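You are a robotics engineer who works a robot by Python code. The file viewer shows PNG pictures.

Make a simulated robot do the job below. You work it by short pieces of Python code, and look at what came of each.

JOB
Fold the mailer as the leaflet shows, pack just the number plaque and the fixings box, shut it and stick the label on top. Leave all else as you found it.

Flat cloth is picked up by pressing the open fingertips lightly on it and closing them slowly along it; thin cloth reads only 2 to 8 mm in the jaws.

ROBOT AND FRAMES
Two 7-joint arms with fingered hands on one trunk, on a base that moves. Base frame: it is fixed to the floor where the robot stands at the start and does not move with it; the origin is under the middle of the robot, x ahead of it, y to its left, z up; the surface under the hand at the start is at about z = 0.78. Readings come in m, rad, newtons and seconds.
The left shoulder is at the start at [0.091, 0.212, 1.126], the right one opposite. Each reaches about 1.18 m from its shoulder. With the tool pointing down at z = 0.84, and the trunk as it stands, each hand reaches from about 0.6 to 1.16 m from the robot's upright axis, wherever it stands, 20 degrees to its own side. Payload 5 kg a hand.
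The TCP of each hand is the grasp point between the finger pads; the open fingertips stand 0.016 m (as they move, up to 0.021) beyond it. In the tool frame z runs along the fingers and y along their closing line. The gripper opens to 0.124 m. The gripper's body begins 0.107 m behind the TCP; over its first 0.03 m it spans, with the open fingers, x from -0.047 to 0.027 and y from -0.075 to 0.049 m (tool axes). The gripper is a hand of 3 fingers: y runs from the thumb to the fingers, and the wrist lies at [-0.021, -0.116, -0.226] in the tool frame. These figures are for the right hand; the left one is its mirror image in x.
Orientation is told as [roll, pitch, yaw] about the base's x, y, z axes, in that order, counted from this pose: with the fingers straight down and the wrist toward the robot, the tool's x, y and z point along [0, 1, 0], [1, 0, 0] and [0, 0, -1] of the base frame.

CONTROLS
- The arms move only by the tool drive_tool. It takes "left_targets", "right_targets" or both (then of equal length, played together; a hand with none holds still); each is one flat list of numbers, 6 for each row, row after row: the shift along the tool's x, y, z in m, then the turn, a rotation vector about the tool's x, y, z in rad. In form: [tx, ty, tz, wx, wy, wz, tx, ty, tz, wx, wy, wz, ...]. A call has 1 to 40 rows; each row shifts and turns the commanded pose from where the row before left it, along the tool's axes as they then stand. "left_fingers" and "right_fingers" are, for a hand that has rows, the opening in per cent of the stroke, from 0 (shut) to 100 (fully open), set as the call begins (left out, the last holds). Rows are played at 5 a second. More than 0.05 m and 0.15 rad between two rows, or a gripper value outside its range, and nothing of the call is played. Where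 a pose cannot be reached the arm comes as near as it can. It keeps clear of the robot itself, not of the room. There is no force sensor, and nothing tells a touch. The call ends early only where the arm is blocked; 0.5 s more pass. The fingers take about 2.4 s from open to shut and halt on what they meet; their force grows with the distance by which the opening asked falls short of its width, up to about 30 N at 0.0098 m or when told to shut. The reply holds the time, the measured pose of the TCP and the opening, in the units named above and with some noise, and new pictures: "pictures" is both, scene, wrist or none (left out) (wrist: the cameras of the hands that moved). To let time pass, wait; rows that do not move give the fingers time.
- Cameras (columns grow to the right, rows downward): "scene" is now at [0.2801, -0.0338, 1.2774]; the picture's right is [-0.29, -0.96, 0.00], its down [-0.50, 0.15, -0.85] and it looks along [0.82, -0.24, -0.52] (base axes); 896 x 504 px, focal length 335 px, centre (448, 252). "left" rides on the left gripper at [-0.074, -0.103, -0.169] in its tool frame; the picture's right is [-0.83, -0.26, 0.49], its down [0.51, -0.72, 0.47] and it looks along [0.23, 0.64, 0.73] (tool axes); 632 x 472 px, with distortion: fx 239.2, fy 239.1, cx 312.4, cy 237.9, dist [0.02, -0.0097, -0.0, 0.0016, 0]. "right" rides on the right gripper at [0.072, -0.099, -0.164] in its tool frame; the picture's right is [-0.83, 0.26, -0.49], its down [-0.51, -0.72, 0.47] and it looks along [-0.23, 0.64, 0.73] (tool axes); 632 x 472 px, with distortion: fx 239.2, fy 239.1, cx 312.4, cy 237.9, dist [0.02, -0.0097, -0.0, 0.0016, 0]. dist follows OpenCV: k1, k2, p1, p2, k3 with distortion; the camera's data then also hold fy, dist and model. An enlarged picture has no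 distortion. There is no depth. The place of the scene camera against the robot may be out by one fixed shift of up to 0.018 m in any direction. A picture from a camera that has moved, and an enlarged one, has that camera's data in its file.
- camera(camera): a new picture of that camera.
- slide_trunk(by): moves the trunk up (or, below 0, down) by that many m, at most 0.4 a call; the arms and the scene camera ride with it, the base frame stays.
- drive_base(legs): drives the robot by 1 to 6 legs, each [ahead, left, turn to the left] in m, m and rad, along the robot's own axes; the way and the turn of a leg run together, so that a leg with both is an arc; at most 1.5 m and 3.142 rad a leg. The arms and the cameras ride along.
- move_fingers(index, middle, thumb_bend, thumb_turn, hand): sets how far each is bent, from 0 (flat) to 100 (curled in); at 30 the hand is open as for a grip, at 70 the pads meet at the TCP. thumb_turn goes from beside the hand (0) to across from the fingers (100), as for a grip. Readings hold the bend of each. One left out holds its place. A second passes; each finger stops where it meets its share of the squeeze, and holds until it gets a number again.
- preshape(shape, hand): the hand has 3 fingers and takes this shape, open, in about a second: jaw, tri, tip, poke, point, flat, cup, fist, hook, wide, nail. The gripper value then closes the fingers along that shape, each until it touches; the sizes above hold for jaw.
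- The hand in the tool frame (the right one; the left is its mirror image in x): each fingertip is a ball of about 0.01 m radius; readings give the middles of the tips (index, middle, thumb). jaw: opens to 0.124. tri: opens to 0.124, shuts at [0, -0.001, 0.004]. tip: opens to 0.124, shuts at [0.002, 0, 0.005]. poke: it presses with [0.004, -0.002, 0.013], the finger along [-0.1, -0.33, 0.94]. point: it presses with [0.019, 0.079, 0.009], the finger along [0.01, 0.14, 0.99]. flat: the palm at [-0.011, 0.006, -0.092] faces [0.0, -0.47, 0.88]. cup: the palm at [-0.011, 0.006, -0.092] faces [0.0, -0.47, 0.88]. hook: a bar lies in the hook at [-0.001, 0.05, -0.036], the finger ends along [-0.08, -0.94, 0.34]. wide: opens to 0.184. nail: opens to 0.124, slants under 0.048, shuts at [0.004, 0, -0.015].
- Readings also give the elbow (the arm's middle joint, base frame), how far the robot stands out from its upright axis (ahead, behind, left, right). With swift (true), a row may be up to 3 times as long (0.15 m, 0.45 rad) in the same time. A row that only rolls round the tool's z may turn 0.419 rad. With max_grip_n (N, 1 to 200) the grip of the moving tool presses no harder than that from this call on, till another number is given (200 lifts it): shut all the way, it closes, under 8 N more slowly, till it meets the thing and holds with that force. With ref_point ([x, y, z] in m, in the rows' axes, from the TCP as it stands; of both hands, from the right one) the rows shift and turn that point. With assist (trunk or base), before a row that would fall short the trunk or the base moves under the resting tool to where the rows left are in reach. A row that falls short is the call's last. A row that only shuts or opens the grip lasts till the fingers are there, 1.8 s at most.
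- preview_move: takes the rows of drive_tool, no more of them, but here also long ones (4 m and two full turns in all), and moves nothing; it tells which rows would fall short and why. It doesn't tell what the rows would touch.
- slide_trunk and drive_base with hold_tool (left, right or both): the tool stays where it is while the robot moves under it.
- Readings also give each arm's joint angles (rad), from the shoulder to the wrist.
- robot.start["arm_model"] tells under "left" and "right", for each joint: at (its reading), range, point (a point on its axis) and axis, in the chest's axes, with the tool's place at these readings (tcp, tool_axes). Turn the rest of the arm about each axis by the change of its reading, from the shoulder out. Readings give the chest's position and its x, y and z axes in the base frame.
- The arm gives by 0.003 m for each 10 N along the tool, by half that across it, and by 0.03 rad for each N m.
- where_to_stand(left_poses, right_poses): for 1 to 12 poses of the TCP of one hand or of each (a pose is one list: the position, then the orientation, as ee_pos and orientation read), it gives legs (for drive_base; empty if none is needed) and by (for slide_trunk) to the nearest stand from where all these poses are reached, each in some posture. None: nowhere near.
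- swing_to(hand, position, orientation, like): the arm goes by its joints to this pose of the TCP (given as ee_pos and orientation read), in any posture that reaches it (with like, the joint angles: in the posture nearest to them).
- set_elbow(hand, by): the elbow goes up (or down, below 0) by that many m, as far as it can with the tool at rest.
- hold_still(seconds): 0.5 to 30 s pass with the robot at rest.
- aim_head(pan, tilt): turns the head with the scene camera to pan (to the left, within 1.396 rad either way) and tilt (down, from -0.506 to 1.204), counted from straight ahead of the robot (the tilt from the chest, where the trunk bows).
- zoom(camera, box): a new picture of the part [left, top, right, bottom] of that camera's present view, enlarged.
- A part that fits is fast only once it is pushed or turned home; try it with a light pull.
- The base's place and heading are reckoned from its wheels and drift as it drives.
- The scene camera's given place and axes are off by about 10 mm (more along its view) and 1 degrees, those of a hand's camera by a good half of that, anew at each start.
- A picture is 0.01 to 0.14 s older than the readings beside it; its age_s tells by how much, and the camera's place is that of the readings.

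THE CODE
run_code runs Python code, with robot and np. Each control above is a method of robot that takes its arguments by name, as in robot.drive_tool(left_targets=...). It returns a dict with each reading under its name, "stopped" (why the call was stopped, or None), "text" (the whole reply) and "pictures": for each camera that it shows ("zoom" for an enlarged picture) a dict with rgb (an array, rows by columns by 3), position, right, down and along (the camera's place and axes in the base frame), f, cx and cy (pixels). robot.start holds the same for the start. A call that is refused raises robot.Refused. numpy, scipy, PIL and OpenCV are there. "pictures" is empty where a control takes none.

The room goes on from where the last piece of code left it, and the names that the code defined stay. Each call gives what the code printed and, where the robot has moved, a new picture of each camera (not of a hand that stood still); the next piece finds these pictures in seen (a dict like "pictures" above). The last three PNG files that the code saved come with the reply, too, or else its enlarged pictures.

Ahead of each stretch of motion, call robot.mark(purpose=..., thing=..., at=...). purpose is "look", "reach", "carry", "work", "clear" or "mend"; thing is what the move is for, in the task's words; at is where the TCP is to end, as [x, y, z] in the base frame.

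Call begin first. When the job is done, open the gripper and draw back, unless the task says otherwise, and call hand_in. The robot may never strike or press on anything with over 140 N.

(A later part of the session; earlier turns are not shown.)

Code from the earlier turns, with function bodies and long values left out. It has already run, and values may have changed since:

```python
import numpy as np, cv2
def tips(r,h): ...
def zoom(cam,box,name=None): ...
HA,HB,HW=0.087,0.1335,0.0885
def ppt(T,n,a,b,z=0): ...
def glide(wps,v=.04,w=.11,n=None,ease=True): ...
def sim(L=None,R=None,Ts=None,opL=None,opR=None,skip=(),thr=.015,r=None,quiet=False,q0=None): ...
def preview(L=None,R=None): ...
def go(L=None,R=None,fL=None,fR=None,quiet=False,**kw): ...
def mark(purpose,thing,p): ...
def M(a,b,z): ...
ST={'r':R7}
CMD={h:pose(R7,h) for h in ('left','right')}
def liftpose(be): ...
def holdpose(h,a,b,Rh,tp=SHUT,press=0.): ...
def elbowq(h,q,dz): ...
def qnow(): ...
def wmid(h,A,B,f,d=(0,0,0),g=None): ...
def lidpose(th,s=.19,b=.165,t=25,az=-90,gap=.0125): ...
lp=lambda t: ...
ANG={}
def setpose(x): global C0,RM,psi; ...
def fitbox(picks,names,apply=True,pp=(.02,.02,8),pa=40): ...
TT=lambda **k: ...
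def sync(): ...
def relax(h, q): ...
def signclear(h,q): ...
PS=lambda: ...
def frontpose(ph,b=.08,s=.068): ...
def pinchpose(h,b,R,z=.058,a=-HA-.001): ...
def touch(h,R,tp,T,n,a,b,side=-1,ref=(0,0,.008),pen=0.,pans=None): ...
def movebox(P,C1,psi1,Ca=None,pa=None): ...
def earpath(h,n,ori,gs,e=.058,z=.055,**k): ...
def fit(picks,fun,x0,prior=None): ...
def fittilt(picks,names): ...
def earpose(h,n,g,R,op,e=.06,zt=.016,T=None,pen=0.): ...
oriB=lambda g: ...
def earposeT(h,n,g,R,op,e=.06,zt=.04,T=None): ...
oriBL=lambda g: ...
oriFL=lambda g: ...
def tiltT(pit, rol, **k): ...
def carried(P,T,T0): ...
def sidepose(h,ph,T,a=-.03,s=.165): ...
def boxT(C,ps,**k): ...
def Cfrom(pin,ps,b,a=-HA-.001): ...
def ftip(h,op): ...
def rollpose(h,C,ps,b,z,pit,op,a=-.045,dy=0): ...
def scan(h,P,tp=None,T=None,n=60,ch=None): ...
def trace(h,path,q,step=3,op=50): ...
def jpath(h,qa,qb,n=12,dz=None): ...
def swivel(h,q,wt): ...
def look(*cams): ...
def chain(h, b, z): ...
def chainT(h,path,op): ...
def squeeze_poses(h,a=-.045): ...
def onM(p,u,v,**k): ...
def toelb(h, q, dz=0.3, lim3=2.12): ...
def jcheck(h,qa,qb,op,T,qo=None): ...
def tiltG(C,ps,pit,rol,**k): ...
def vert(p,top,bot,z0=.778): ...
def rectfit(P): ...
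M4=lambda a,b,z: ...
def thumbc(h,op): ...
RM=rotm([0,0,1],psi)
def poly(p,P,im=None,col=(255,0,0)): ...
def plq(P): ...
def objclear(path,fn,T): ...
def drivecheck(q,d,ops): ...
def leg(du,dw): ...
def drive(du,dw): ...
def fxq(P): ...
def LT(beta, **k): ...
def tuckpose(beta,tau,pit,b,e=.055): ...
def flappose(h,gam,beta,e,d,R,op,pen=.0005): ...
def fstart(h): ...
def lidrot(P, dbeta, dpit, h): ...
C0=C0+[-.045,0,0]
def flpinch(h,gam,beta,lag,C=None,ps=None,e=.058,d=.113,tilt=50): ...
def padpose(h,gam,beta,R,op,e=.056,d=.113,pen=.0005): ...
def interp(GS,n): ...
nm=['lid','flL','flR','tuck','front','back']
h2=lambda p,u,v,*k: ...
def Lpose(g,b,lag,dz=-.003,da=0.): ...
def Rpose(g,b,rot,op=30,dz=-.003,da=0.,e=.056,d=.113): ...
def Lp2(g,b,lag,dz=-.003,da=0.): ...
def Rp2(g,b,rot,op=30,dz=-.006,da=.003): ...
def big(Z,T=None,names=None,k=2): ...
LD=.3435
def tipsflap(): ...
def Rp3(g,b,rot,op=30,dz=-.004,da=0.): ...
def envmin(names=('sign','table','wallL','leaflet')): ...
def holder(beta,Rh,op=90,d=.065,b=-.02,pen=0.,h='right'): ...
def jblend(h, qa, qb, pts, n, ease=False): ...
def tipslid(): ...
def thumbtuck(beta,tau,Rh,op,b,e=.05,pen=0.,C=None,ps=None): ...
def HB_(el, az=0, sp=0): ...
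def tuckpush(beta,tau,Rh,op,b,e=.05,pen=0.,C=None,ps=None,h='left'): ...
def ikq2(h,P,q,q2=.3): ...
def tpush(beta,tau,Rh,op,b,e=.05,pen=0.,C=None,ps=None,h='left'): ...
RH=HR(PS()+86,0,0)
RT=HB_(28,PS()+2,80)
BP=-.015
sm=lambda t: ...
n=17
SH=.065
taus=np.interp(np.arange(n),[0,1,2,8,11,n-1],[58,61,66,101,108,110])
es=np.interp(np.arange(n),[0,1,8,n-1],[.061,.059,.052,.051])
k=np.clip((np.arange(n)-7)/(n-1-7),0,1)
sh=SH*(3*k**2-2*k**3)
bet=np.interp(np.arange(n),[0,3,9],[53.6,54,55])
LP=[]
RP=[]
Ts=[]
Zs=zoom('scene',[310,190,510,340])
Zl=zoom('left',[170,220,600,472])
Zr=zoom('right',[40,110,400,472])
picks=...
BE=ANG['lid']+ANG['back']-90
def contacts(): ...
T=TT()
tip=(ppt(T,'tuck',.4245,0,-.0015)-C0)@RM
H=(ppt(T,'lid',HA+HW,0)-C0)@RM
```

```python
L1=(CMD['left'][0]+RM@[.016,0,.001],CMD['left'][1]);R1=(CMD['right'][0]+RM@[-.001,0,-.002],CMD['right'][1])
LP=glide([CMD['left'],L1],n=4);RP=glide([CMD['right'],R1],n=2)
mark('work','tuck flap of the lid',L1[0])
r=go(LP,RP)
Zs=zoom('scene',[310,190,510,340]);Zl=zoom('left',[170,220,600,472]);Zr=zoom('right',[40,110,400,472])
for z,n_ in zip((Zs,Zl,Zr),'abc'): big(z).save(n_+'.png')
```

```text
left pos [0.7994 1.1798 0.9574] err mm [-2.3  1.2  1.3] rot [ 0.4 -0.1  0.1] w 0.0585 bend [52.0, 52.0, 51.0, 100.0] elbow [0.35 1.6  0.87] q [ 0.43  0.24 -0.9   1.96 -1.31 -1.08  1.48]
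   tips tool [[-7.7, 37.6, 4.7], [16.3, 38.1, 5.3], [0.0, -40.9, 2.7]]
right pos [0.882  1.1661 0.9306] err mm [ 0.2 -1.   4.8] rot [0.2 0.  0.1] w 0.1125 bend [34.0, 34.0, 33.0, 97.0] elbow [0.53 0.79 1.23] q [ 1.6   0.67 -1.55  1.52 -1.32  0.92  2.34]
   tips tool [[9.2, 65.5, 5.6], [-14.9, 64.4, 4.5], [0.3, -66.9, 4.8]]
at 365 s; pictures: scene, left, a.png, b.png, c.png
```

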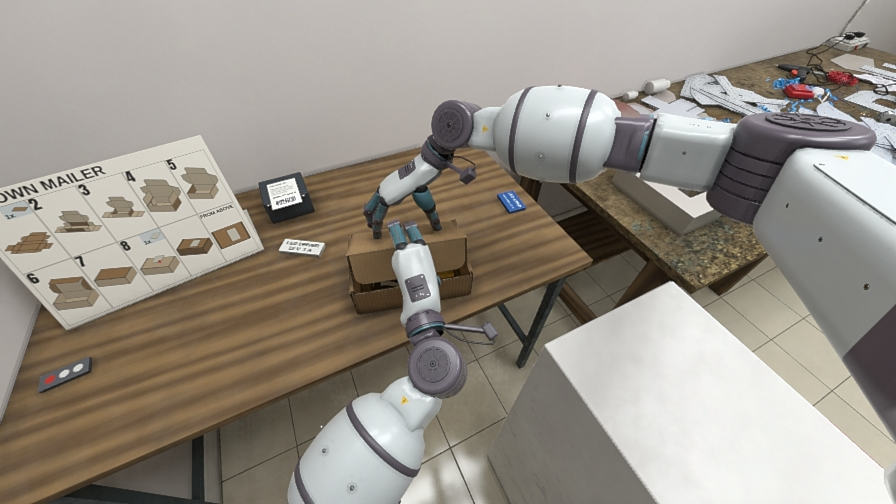

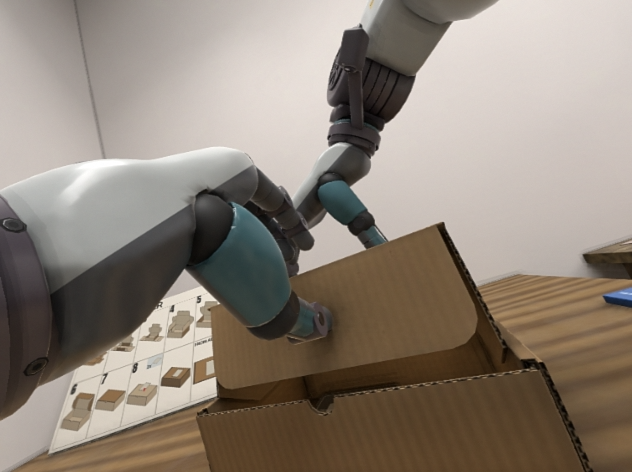

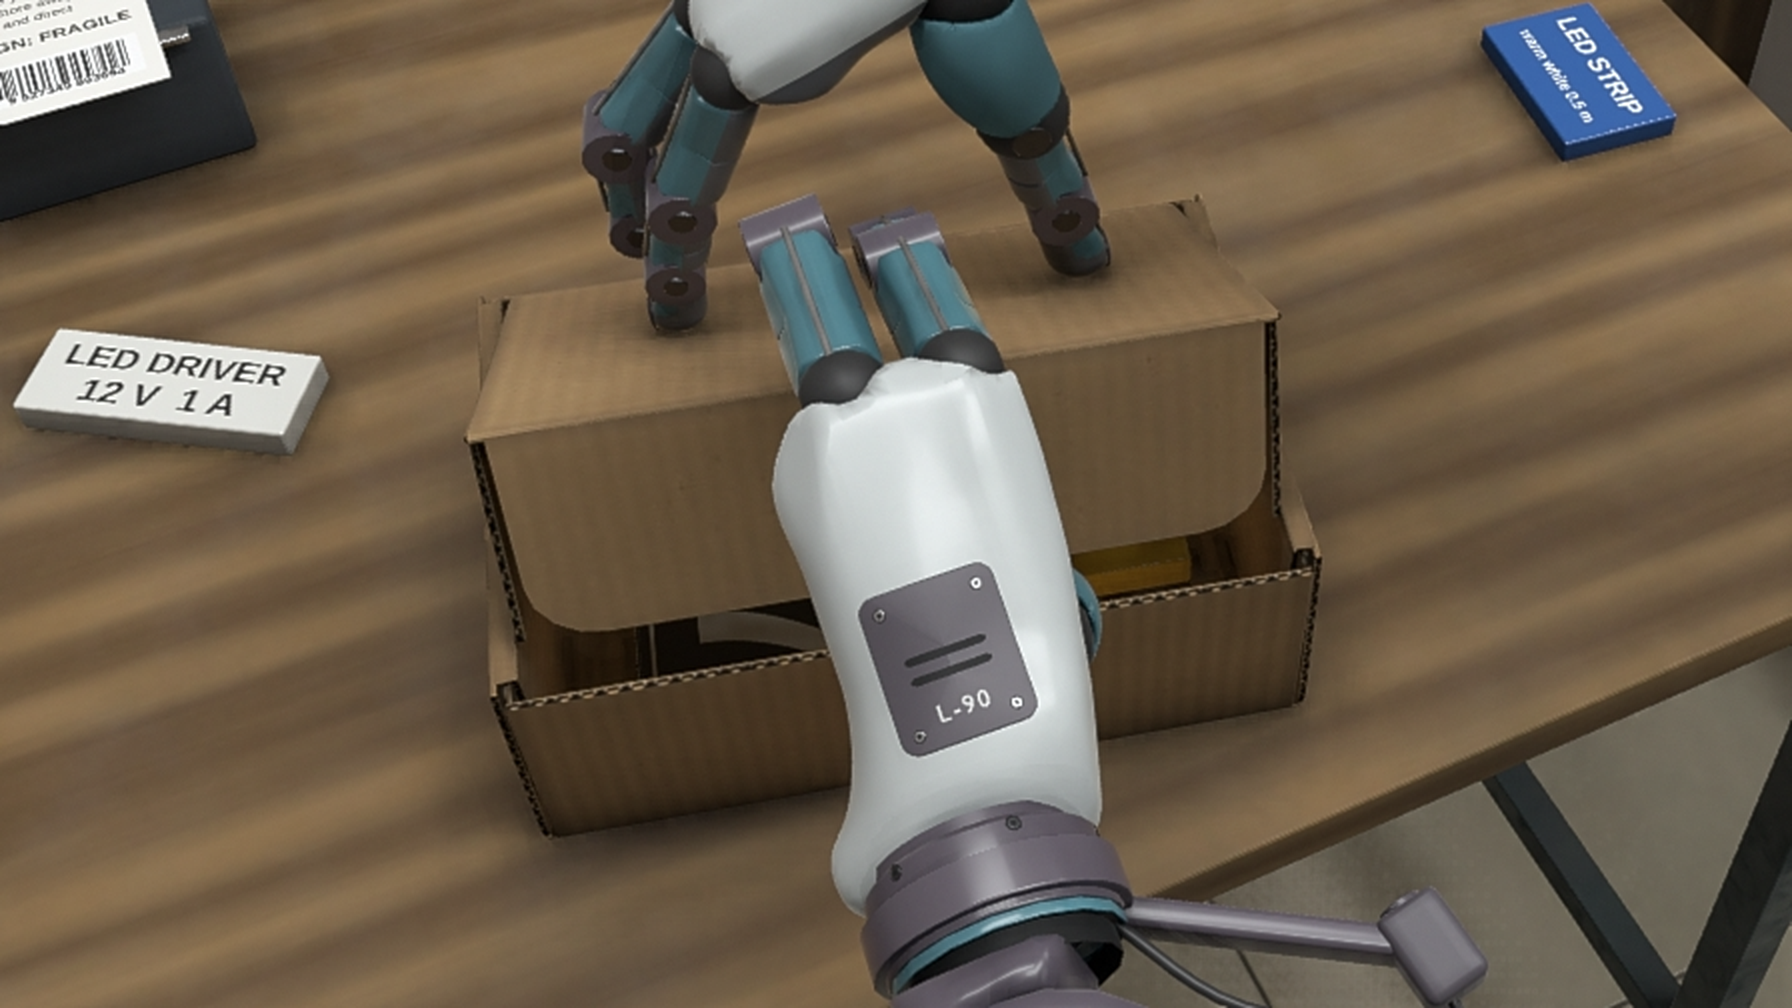

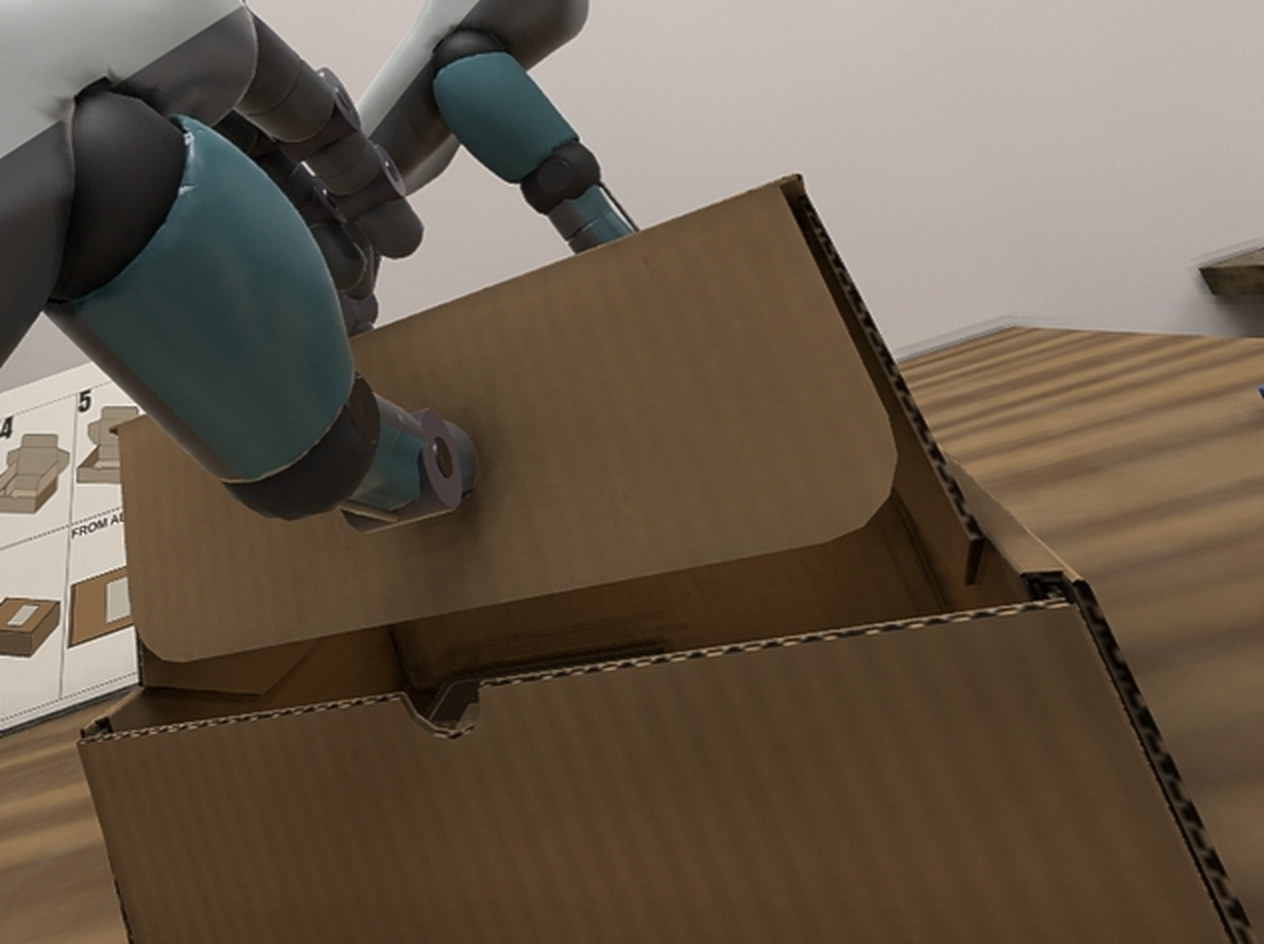

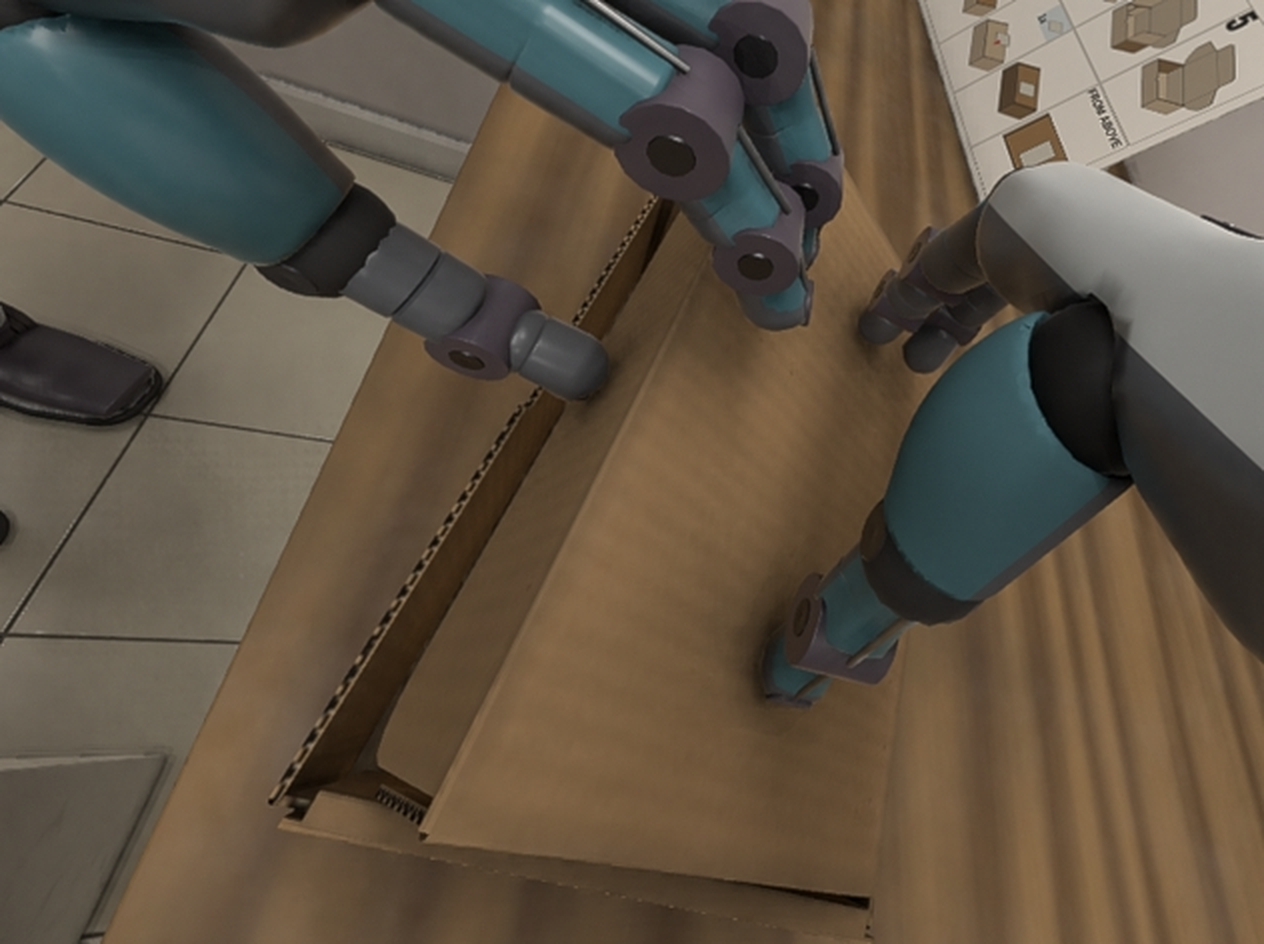

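```python
ANG['tuck']=110
picks=[h2(Zs,1316,568,'front',-HA-HW,-.1305),h2(Zs,1301,702,'front',-HA,-.1305),h2(Zs,551,836,'front',-HA,.1305),h2(Zs,503,708,'front',-HA-HW,.1305),h2(Zs,468,440,'lid',LD,.1233),h2(Zs,1277,316,'lid',LD,-.1233),
 h2(Zs,510,300,'lid',HA+HW,.1233),h2(Zs,1175,203,'lid',HA+HW,-.1233),
 h2(Zl,82,742,'front',-HA-HW,.1305),h2(Zl,1074,600,'front',-HA-HW,-.1305),h2(Zl,799,178,'lid',LD,-.1233),h2(Zl,113,429,'lid',LD,.1233),h2(Zr,273,801,'front',-HA-HW,-.1305),h2(Zr,422,838,'lid',LD,-.1233),h2(Zr,868,899,'lid',HA+HW,-.1233),
 h2(Zs,597,631,'tuck',.4245,.097),h2(Zs,1210,529,'tuck',.4245,-.097),h2(Zl,820,543,'tuck',.4245,-.097),h2(Zl,190,662,'tuck',.4245,.099)]
fitbox(picks,['lid','tuck'])
BE=ANG['lid']+ANG['back']-90;print('beta',BE);contacts();T=TT()
tip=(ppt(T,'tuck',.4245,0,-.0015)-C0)@RM;H=(ppt(T,'lid',HA+HW,0)-C0)@RM;print('tip',tip,'hinge',H,'r',np.linalg.norm(tip-H))
TAU=ANG['tuck']
# present contact coordinates, so that the rows start from the present commands
offL=CMD['left'][0]-tpush(BE,TAU,RT,46,-.015,e=.048)[0][0];offR=CMD['right'][0]-holder(BE,RH,op=90,d=.088,b=-.008)[0];print(RM.T@offL,RM.T@offR)
n=6;k=np.arange(n)+.5;sp=np.minimum(1,np.minimum(k,n-k)/1.8);s=np.cumsum(sp)/sp.sum()
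LP=[];RP=[];Ts=[]
for x in s:
    be=BE+(68.5-BE)*x;P,T=tpush(be,TAU-4*x,RT,46,-.015,e=.048-.001*x);LP.append((P[0]+offL,RT));Ts.append(T)
    RP.append((holder(be,RH,op=90,d=.088-.002*x,b=-.008)[0]+offR,RH))
q=sim(LP,RP,Ts,46,90,thr=.02);safe();envmin();preview(LP,RP)
print((ppt(Ts[-1],'tuck',.4245,0,-.0015)-C0)@RM)
```

```text
fit [  0.0004  -0.0004   0.0631  59.1818 108.4489] res mm [1.6 5.2 3.6 1.3 2.9 2.  1.1 0.6 2.2 2.8 2.3 1.9 0.9 2.3 1.1 2.7 2.3 4.5 3.8]
C0 [0.8601 1.1768 0.7798] psi -9.8 {'back': 88.5, 'lid': 59.2, 'front': 89.5, 'flL': 90, 'efR': 90, 'ebR': 90, 'flR': 90, 'efL': 90, 'ebL': 90, 'outL': 90, 'strL': 90, 'innL': 90, 'outR': 90, 'strR': 90, 'innR': 90, 'tuck': 108.4}
beta 57.69999999999999
thumb on tuck e,b,n [ 0.0428 -0.0149 -0.0116]
left on lid d,b,n [[0.169, -0.0075, -0.0342], [0.1688, 0.0161, -0.0302], [0.1655, -0.0149, 0.0443]]
right on lid d,b,n [[0.0882, 0.0591, -0.0075], [0.0685, 0.0563, -0.0213], [0.0892, -0.0736, -0.0085]]
tip [-0.0736  0.      0.1   ] hinge [0.0893 0.     0.0885] r 0.1633241541239889
[ 0.005  -0.0004  0.0051] [-0.0026  0.0021 -0.0064]
left rows 6 ik err 0.0001 limit margin 0.57 max step 0.02 q [ 0.41  0.24 -0.92  1.91 -1.37 -1.08  1.56] elbow [0.34 1.61 0.87]
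right rows 6 ik err 0.0000 limit margin 0.66 max step 0.01 q [ 1.57  0.68 -1.56  1.54 -1.34  0.89  2.34] elbow [0.52 0.79 1.22]
R/tip/lid -7@5; L/tip/tuck -4@5; R/fing/lid 2@0; R/thumb/lid 4@0; L/thumb/tuck 7@5; L/tip/front 13@5; L/thumb/front 13@5; L/tip/lid 19@5
('L', np.str_('cam'), 'sign') 68 @ 5; ('L', np.str_('tip'), 'table') 102 @ 5; ('L', np.str_('elbow'), 'wallL') 267 @ 5; ('R', np.str_('fing'), 'leaflet') 356 @ 0; 
preview: every row is in reach
[-0.0785 -0.      0.0698]
at 365 s; pictures: scene
```

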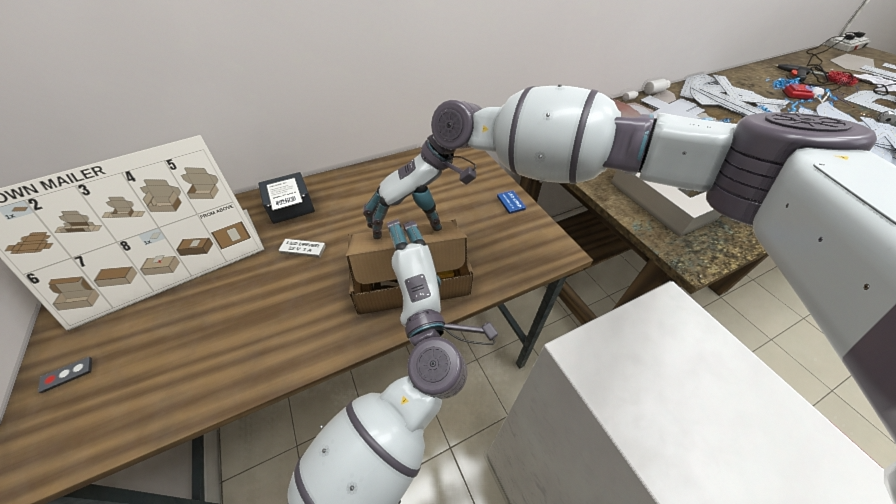

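```python
LP=[];RP=[];Ts=[]
for x in s:
    be=BE+(70-BE)*x;P,T=tpush(be,TAU-1*x,RT,46,-.015,e=.048-.001*x);LP.append((P[0]+offL,RT));Ts.append(T)
    RP.append((holder(be,RH,op=90,d=.088-.002*x,b=-.008)[0]+offR,RH))
q=sim(LP,RP,Ts,46,90,thr=.02);safe();preview(LP,RP)
mark('work','lid of the mailer',LP[-1][0])
r=go(LP,RP)
Zs=zoom('scene',[310,190,510,340]);Zl=zoom('left',[170,220,600,472]);Zr=zoom('right',[40,110,400,472])
for z,n_ in zip((Zs,Zl,Zr),'abc'): big(z).save(n_+'.png')
```

```text
left rows 6 ik err 0.0001 limit margin 0.57 max step 0.02 q [ 0.42  0.24 -0.92  1.89 -1.38 -1.08  1.58] elbow [0.34 1.61 0.87]
right rows 6 ik err 0.0000 limit margin 0.66 max step 0.01 q [ 1.57  0.68 -1.56  1.54 -1.34  0.89  2.34] elbow [0.52 0.79 1.22]
R/tip/lid -7@4; L/tip/tuck -5@5; R/fing/lid 3@0; R/thumb/lid 4@0; L/thumb/tuck 6@5; L/thumb/front 7@5; L/tip/front 9@5; L/tip/lid 19@5
preview: every row is in reach
left pos [0.7928 1.1808 0.9229] err mm [-2.2  1.   1.7] rot [ 0.3 -0.   0. ] w 0.0562 bend [52.0, 52.0, 53.0, 100.0] elbow [0.35 1.61 0.87] q [ 0.42  0.25 -0.92  1.9  -1.37 -1.08  1.57]
   tips tool [[-7.7, 37.6, 4.7], [16.3, 38.1, 5.3], [-0.3, -37.5, 4.1]]
right pos [0.8743 1.1676 0.9142] err mm [ 1.1 -0.9  4.8] rot [0.1 0.  0.3] w 0.1123 bend [34.0, 34.0, 34.0, 98.0] elbow [0.52 0.79 1.22] q [ 1.57  0.68 -1.56  1.54 -1.34  0.89  2.34]
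   tips tool [[8.4, 65.1, 6.1], [-14.9, 64.4, 4.5], [0.3, -66.9, 4.8]]
at 367 s; pictures: scene, right, left, a.png, b.png, c.png
```

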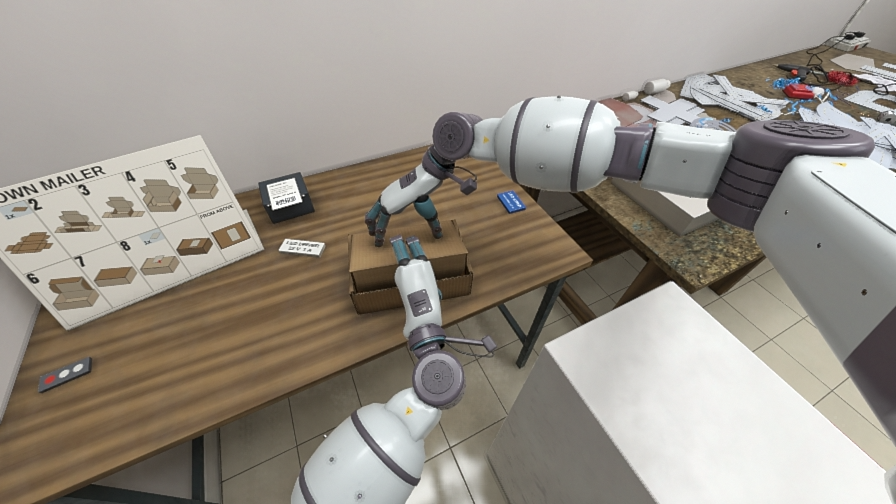

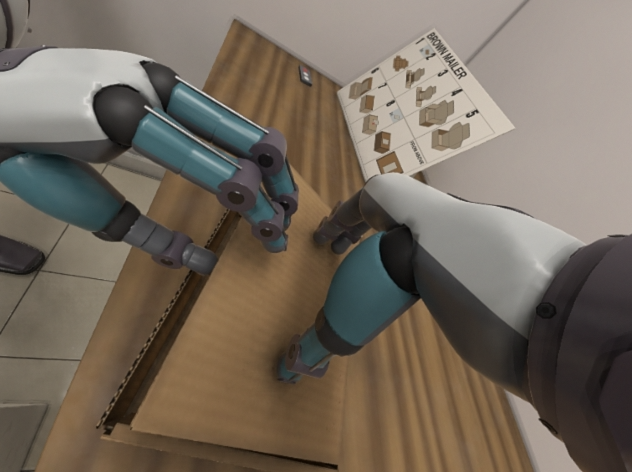

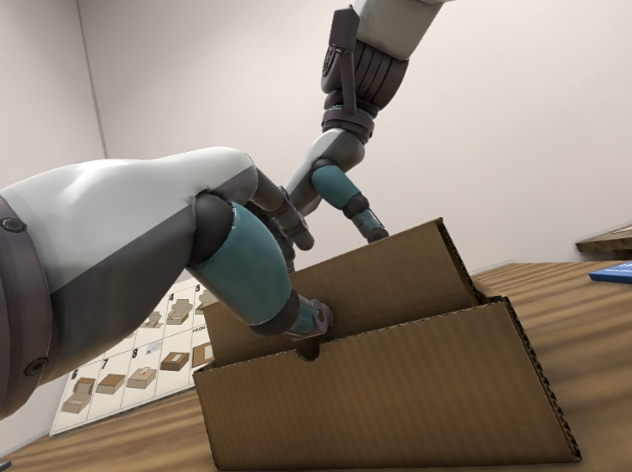

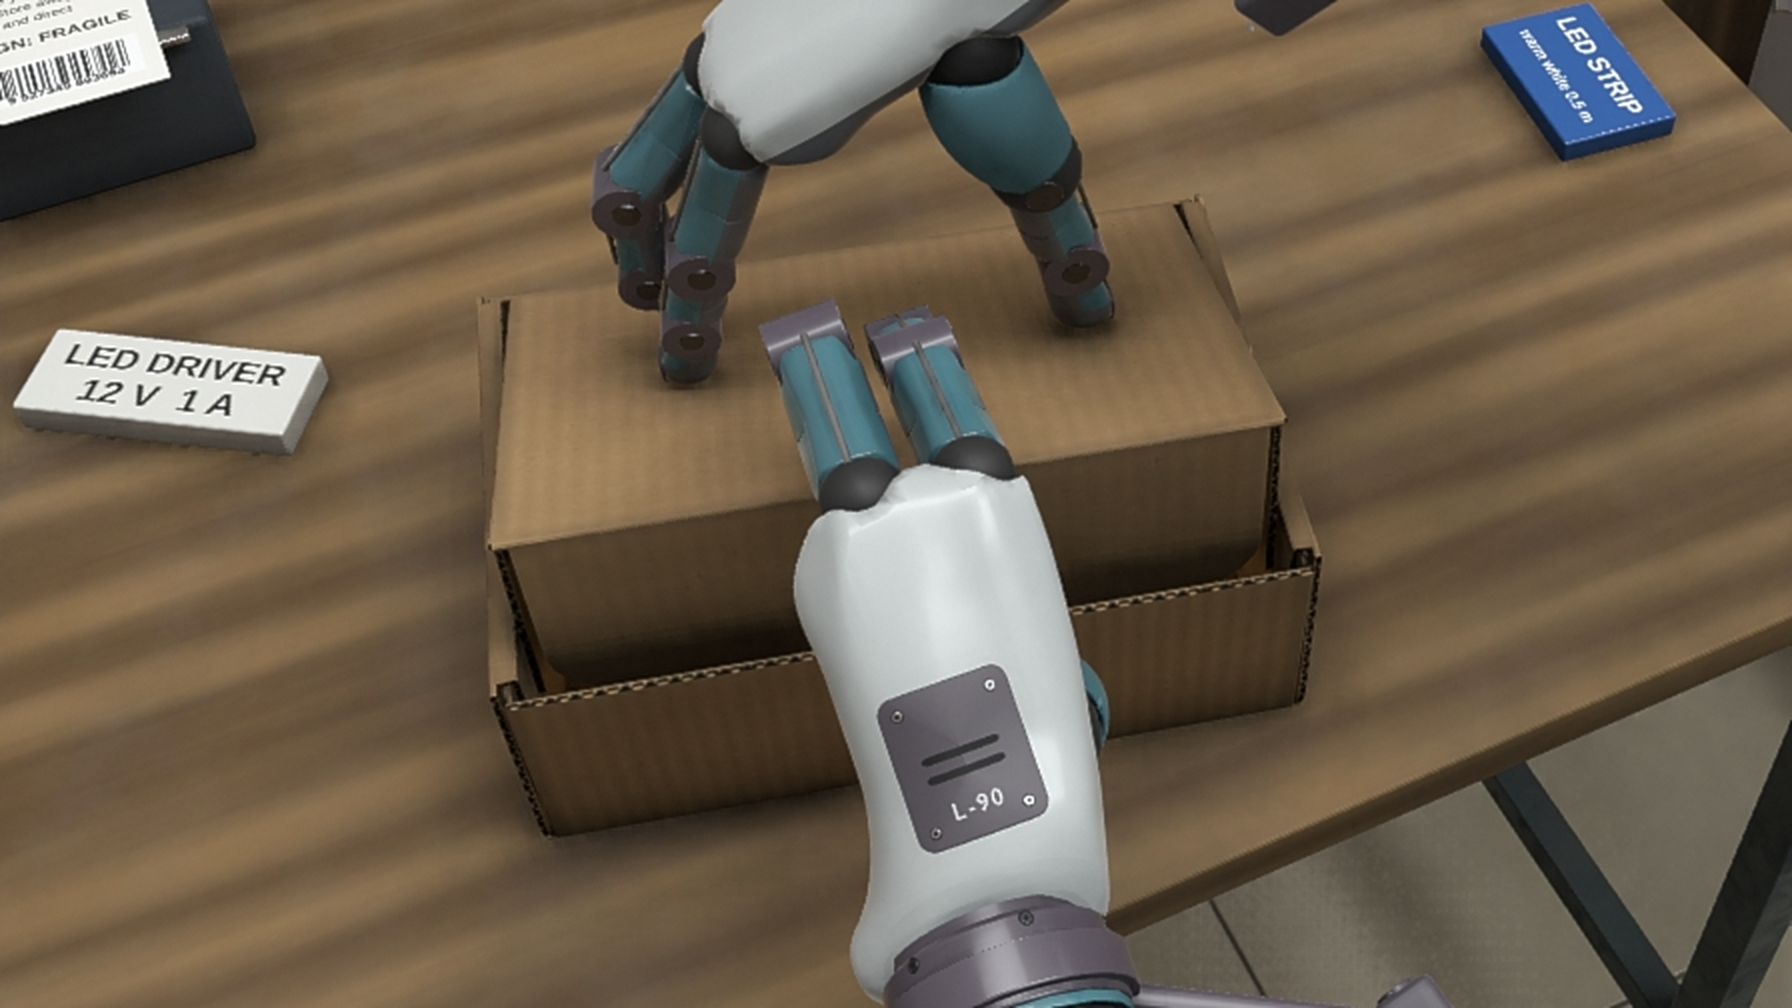

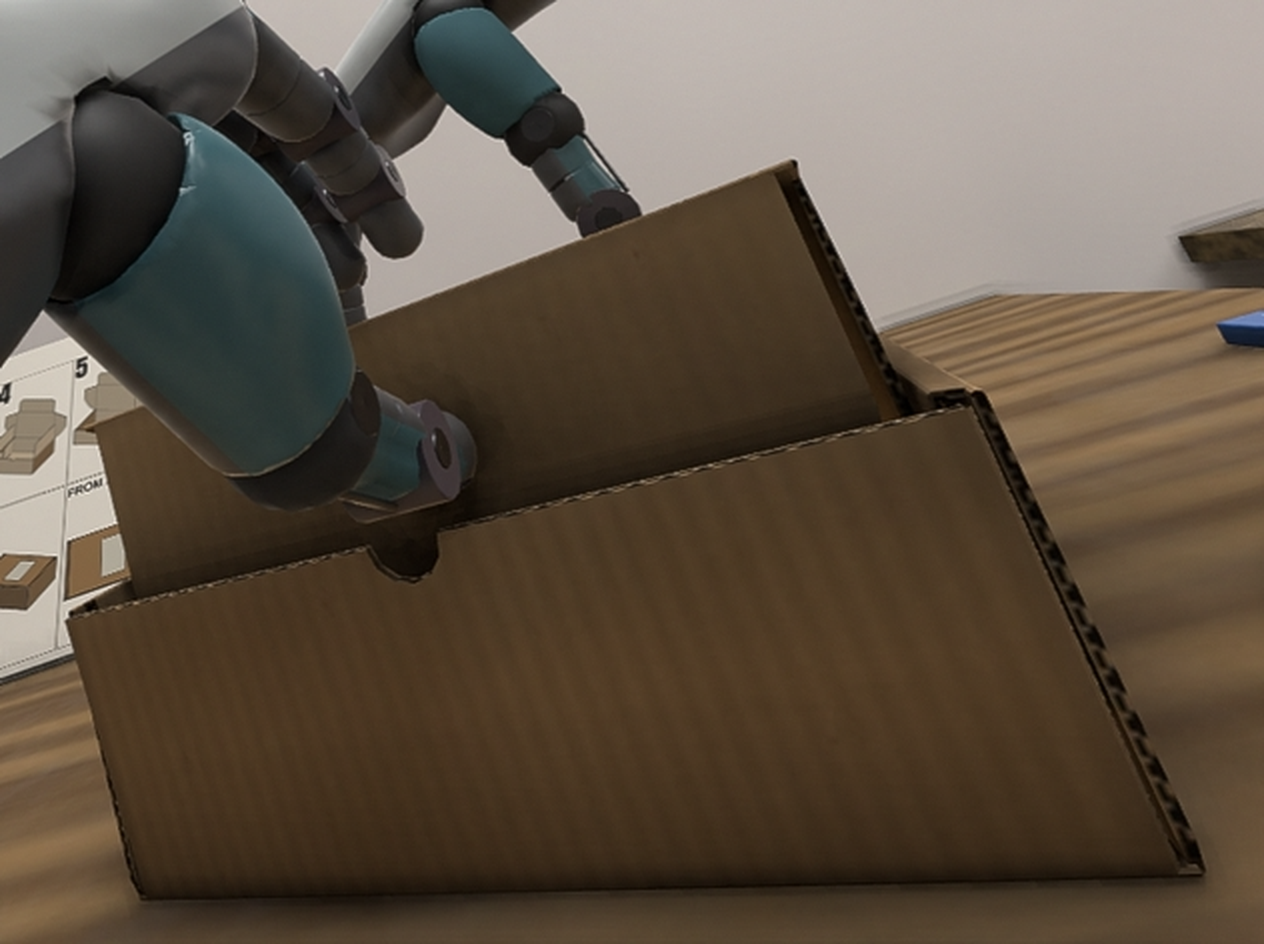

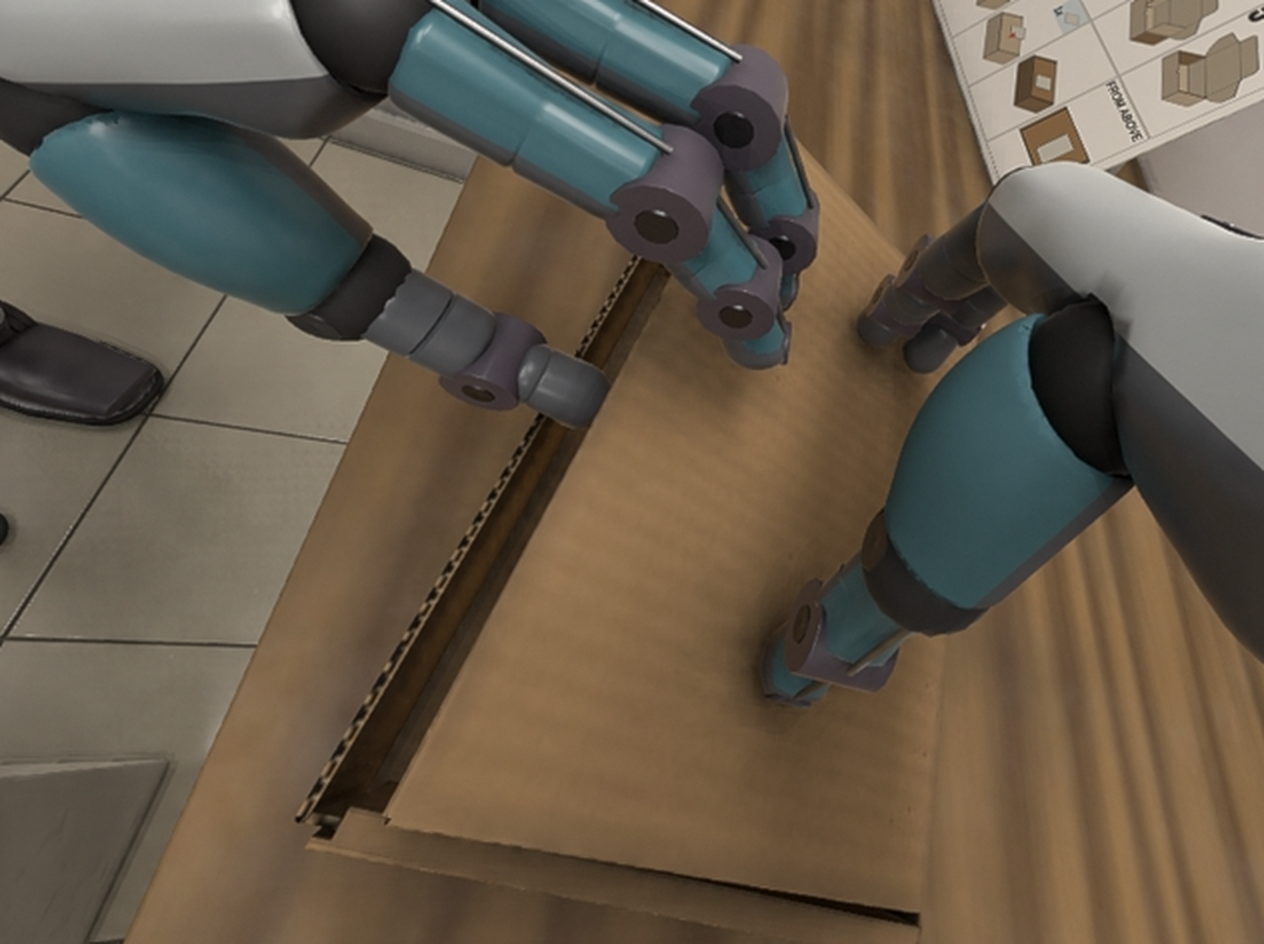

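```python
picks=[h2(Zs,1316,568,'front',-HA-HW,-.1305),h2(Zs,503,708,'front',-HA-HW,.1305),h2(Zs,489,547,'lid',LD,.1233),h2(Zs,1285,420,'lid',LD,-.1233),
 h2(Zs,510,301,'lid',HA+HW,.1233),h2(Zs,1175,206,'lid',HA+HW,-.1233),h2(Zl,70,617,'front',-HA-HW,.1305),h2(Zl,972,404,'front',-HA-HW,-.1305),h2(Zl,793,163,'lid',LD,-.1233),h2(Zl,85,428,'lid',LD,.1233),h2(Zr,300,819,'front',-HA-HW,-.1305),h2(Zr,387,822,'lid',LD,-.1233),h2(Zr,918,913,'lid',HA+HW,-.1233)]
fitbox(picks,['lid']);BE=ANG['lid']+ANG['back']-90;print('beta',BE);contacts()
offR=CMD['right'][0]-holder(BE,RH,op=90,d=.086,b=-.008)[0];print(RM.T@offR)
n=10;k=np.arange(n)+.5;sp=np.minimum(1,np.minimum(k/3,(n-k)/2.5));s=np.cumsum(sp)/sp.sum()
RP=[];Ts=[]
for x in s:
    be=BE+(92-BE)*x;RP.append((holder(be,RH,op=90,d=.086-.004*x,b=-.008)[0]+offR,RH));Ts.append(LT(be,tuck=100-10*x))
pL=CMD['left'][0];L1=(pL+RM@[-.045,.025,.03],RT)
LP=glide([CMD['left'],(pL+RM@[-.025,.004,.006],RT),L1],n=6)
q=sim(LP,RP,Ts,46,90,thr=.02);safe();envmin();preview(LP,RP)
print(np.round([RM.T@(P[0]-C0) for P in [CMD['right']]+RP],4))
mark('work','lid of the mailer',RP[-1][0])
r=go(LP,RP)
Zs=zoom('scene',[310,190,510,340]);Zl=zoom('left',[170,220,600,472]);Zr=zoom('right',[40,110,400,472])
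for z,n_ in zip((Zs,Zl,Zr),'abc'): big(z).save(n_+'.png')
```

```text
fit [-0.0011  0.0004  0.0939 71.3108] res mm [2.  0.3 1.4 0.9 0.3 0.4 3.  2.3 2.2 1.7 0.6 1.  1. ]
C0 [0.859  1.1772 0.7798] psi -9.7 {'back': 88.5, 'lid': 71.3, 'front': 89.5, 'flL': 90, 'efR': 90, 'ebR': 90, 'flR': 90, 'efL': 90, 'ebL': 90, 'outL': 90, 'strL': 90, 'innL': 90, 'outR': 90, 'strR': 90, 'innR': 90, 'tuck': 108.4}
beta 69.80000000000001
thumb on tuck e,b,n [ 0.0394 -0.0148 -0.0073]
left on lid d,b,n [[0.1515, -0.0078, -0.0346], [0.1521, 0.0158, -0.0306], [0.1625, -0.0148, 0.0397]]
right on lid d,b,n [[0.0842, 0.0587, -0.0081], [0.063, 0.0562, -0.0176], [0.0863, -0.0736, -0.009]]
[-0.0016  0.0019 -0.0067]
left rows 10 ik err 0.0002 limit margin 0.46 max step 0.04 q [ 0.35  0.31 -0.92  2.05 -1.36 -1.11  1.5 ] elbow [0.32 1.64 0.87]
right rows 10 ik err 0.0000 limit margin 0.66 max step 0.01 q [ 1.53  0.67 -1.57  1.53 -1.35  0.86  2.32] elbow [0.52 0.79 1.21]
L/tip/tuck -7@0; R/tip/lid -7@3; R/fing/lid 4@0; L/thumb/tuck 4@0; R/thumb/lid 6@0; L/tip/front 8@0; L/thumb/front 8@0; L/tip/lid 19@0
('L', np.str_('cam'), 'sign') 63 @ 1; ('R', np.str_('tip'), 'table') 83 @ 9; ('L', np.str_('elbow'), 'wallL') 231 @ 5; ('R', np.str_('fing'), 'leaflet') 360 @ 0; 
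preview: every row is in reach
[[ 0.0154 -0.0061  0.1296]
 [ 0.0152 -0.0061  0.1289]
 [ 0.0144 -0.0061  0.1268]
 [ 0.0132 -0.0061  0.1232]
 [ 0.012  -0.0061  0.1189]
 [ 0.0111 -0.0061  0.1145]
 [ 0.0104 -0.0061  0.1102]
 [ 0.0099 -0.0061  0.1058]
 [ 0.0096 -0.0061  0.1017]
 [ 0.0096 -0.0061  0.0999]
 [ 0.0096 -0.0061  0.0993]]
left pos [0.7543 1.212  0.9516] err mm [-0.5  0.1  0.4] rot [-0.1 -0.  -0. ] w 0.0572 bend [52.0, 52.0, 52.0, 100.0] elbow [0.32 1.64 0.87] q [ 0.35  0.31 -0.92  2.06 -1.36 -1.1   1.5 ]
   tips tool [[-7.7, 37.6, 4.7], [16.3, 38.1, 5.3], [0.2, -39.5, 3.3]]
right pos [0.867  1.1686 0.8844] err mm [-0.4 -0.9  5.3] rot [-0.6 -0.2  0.1] w 0.1127 bend [34.0, 34.0, 33.0, 98.0] elbow [0.52 0.79 1.21] q [ 1.53  0.68 -1.57  1.53 -1.35  0.86  2.32]
   tips tool [[7.5, 65.8, 5.5], [-16.4, 65.8, 5.2], [0.3, -66.9, 4.8]]
at 370 s; pictures: scene, right, left, a.png, b.png, c.png
```

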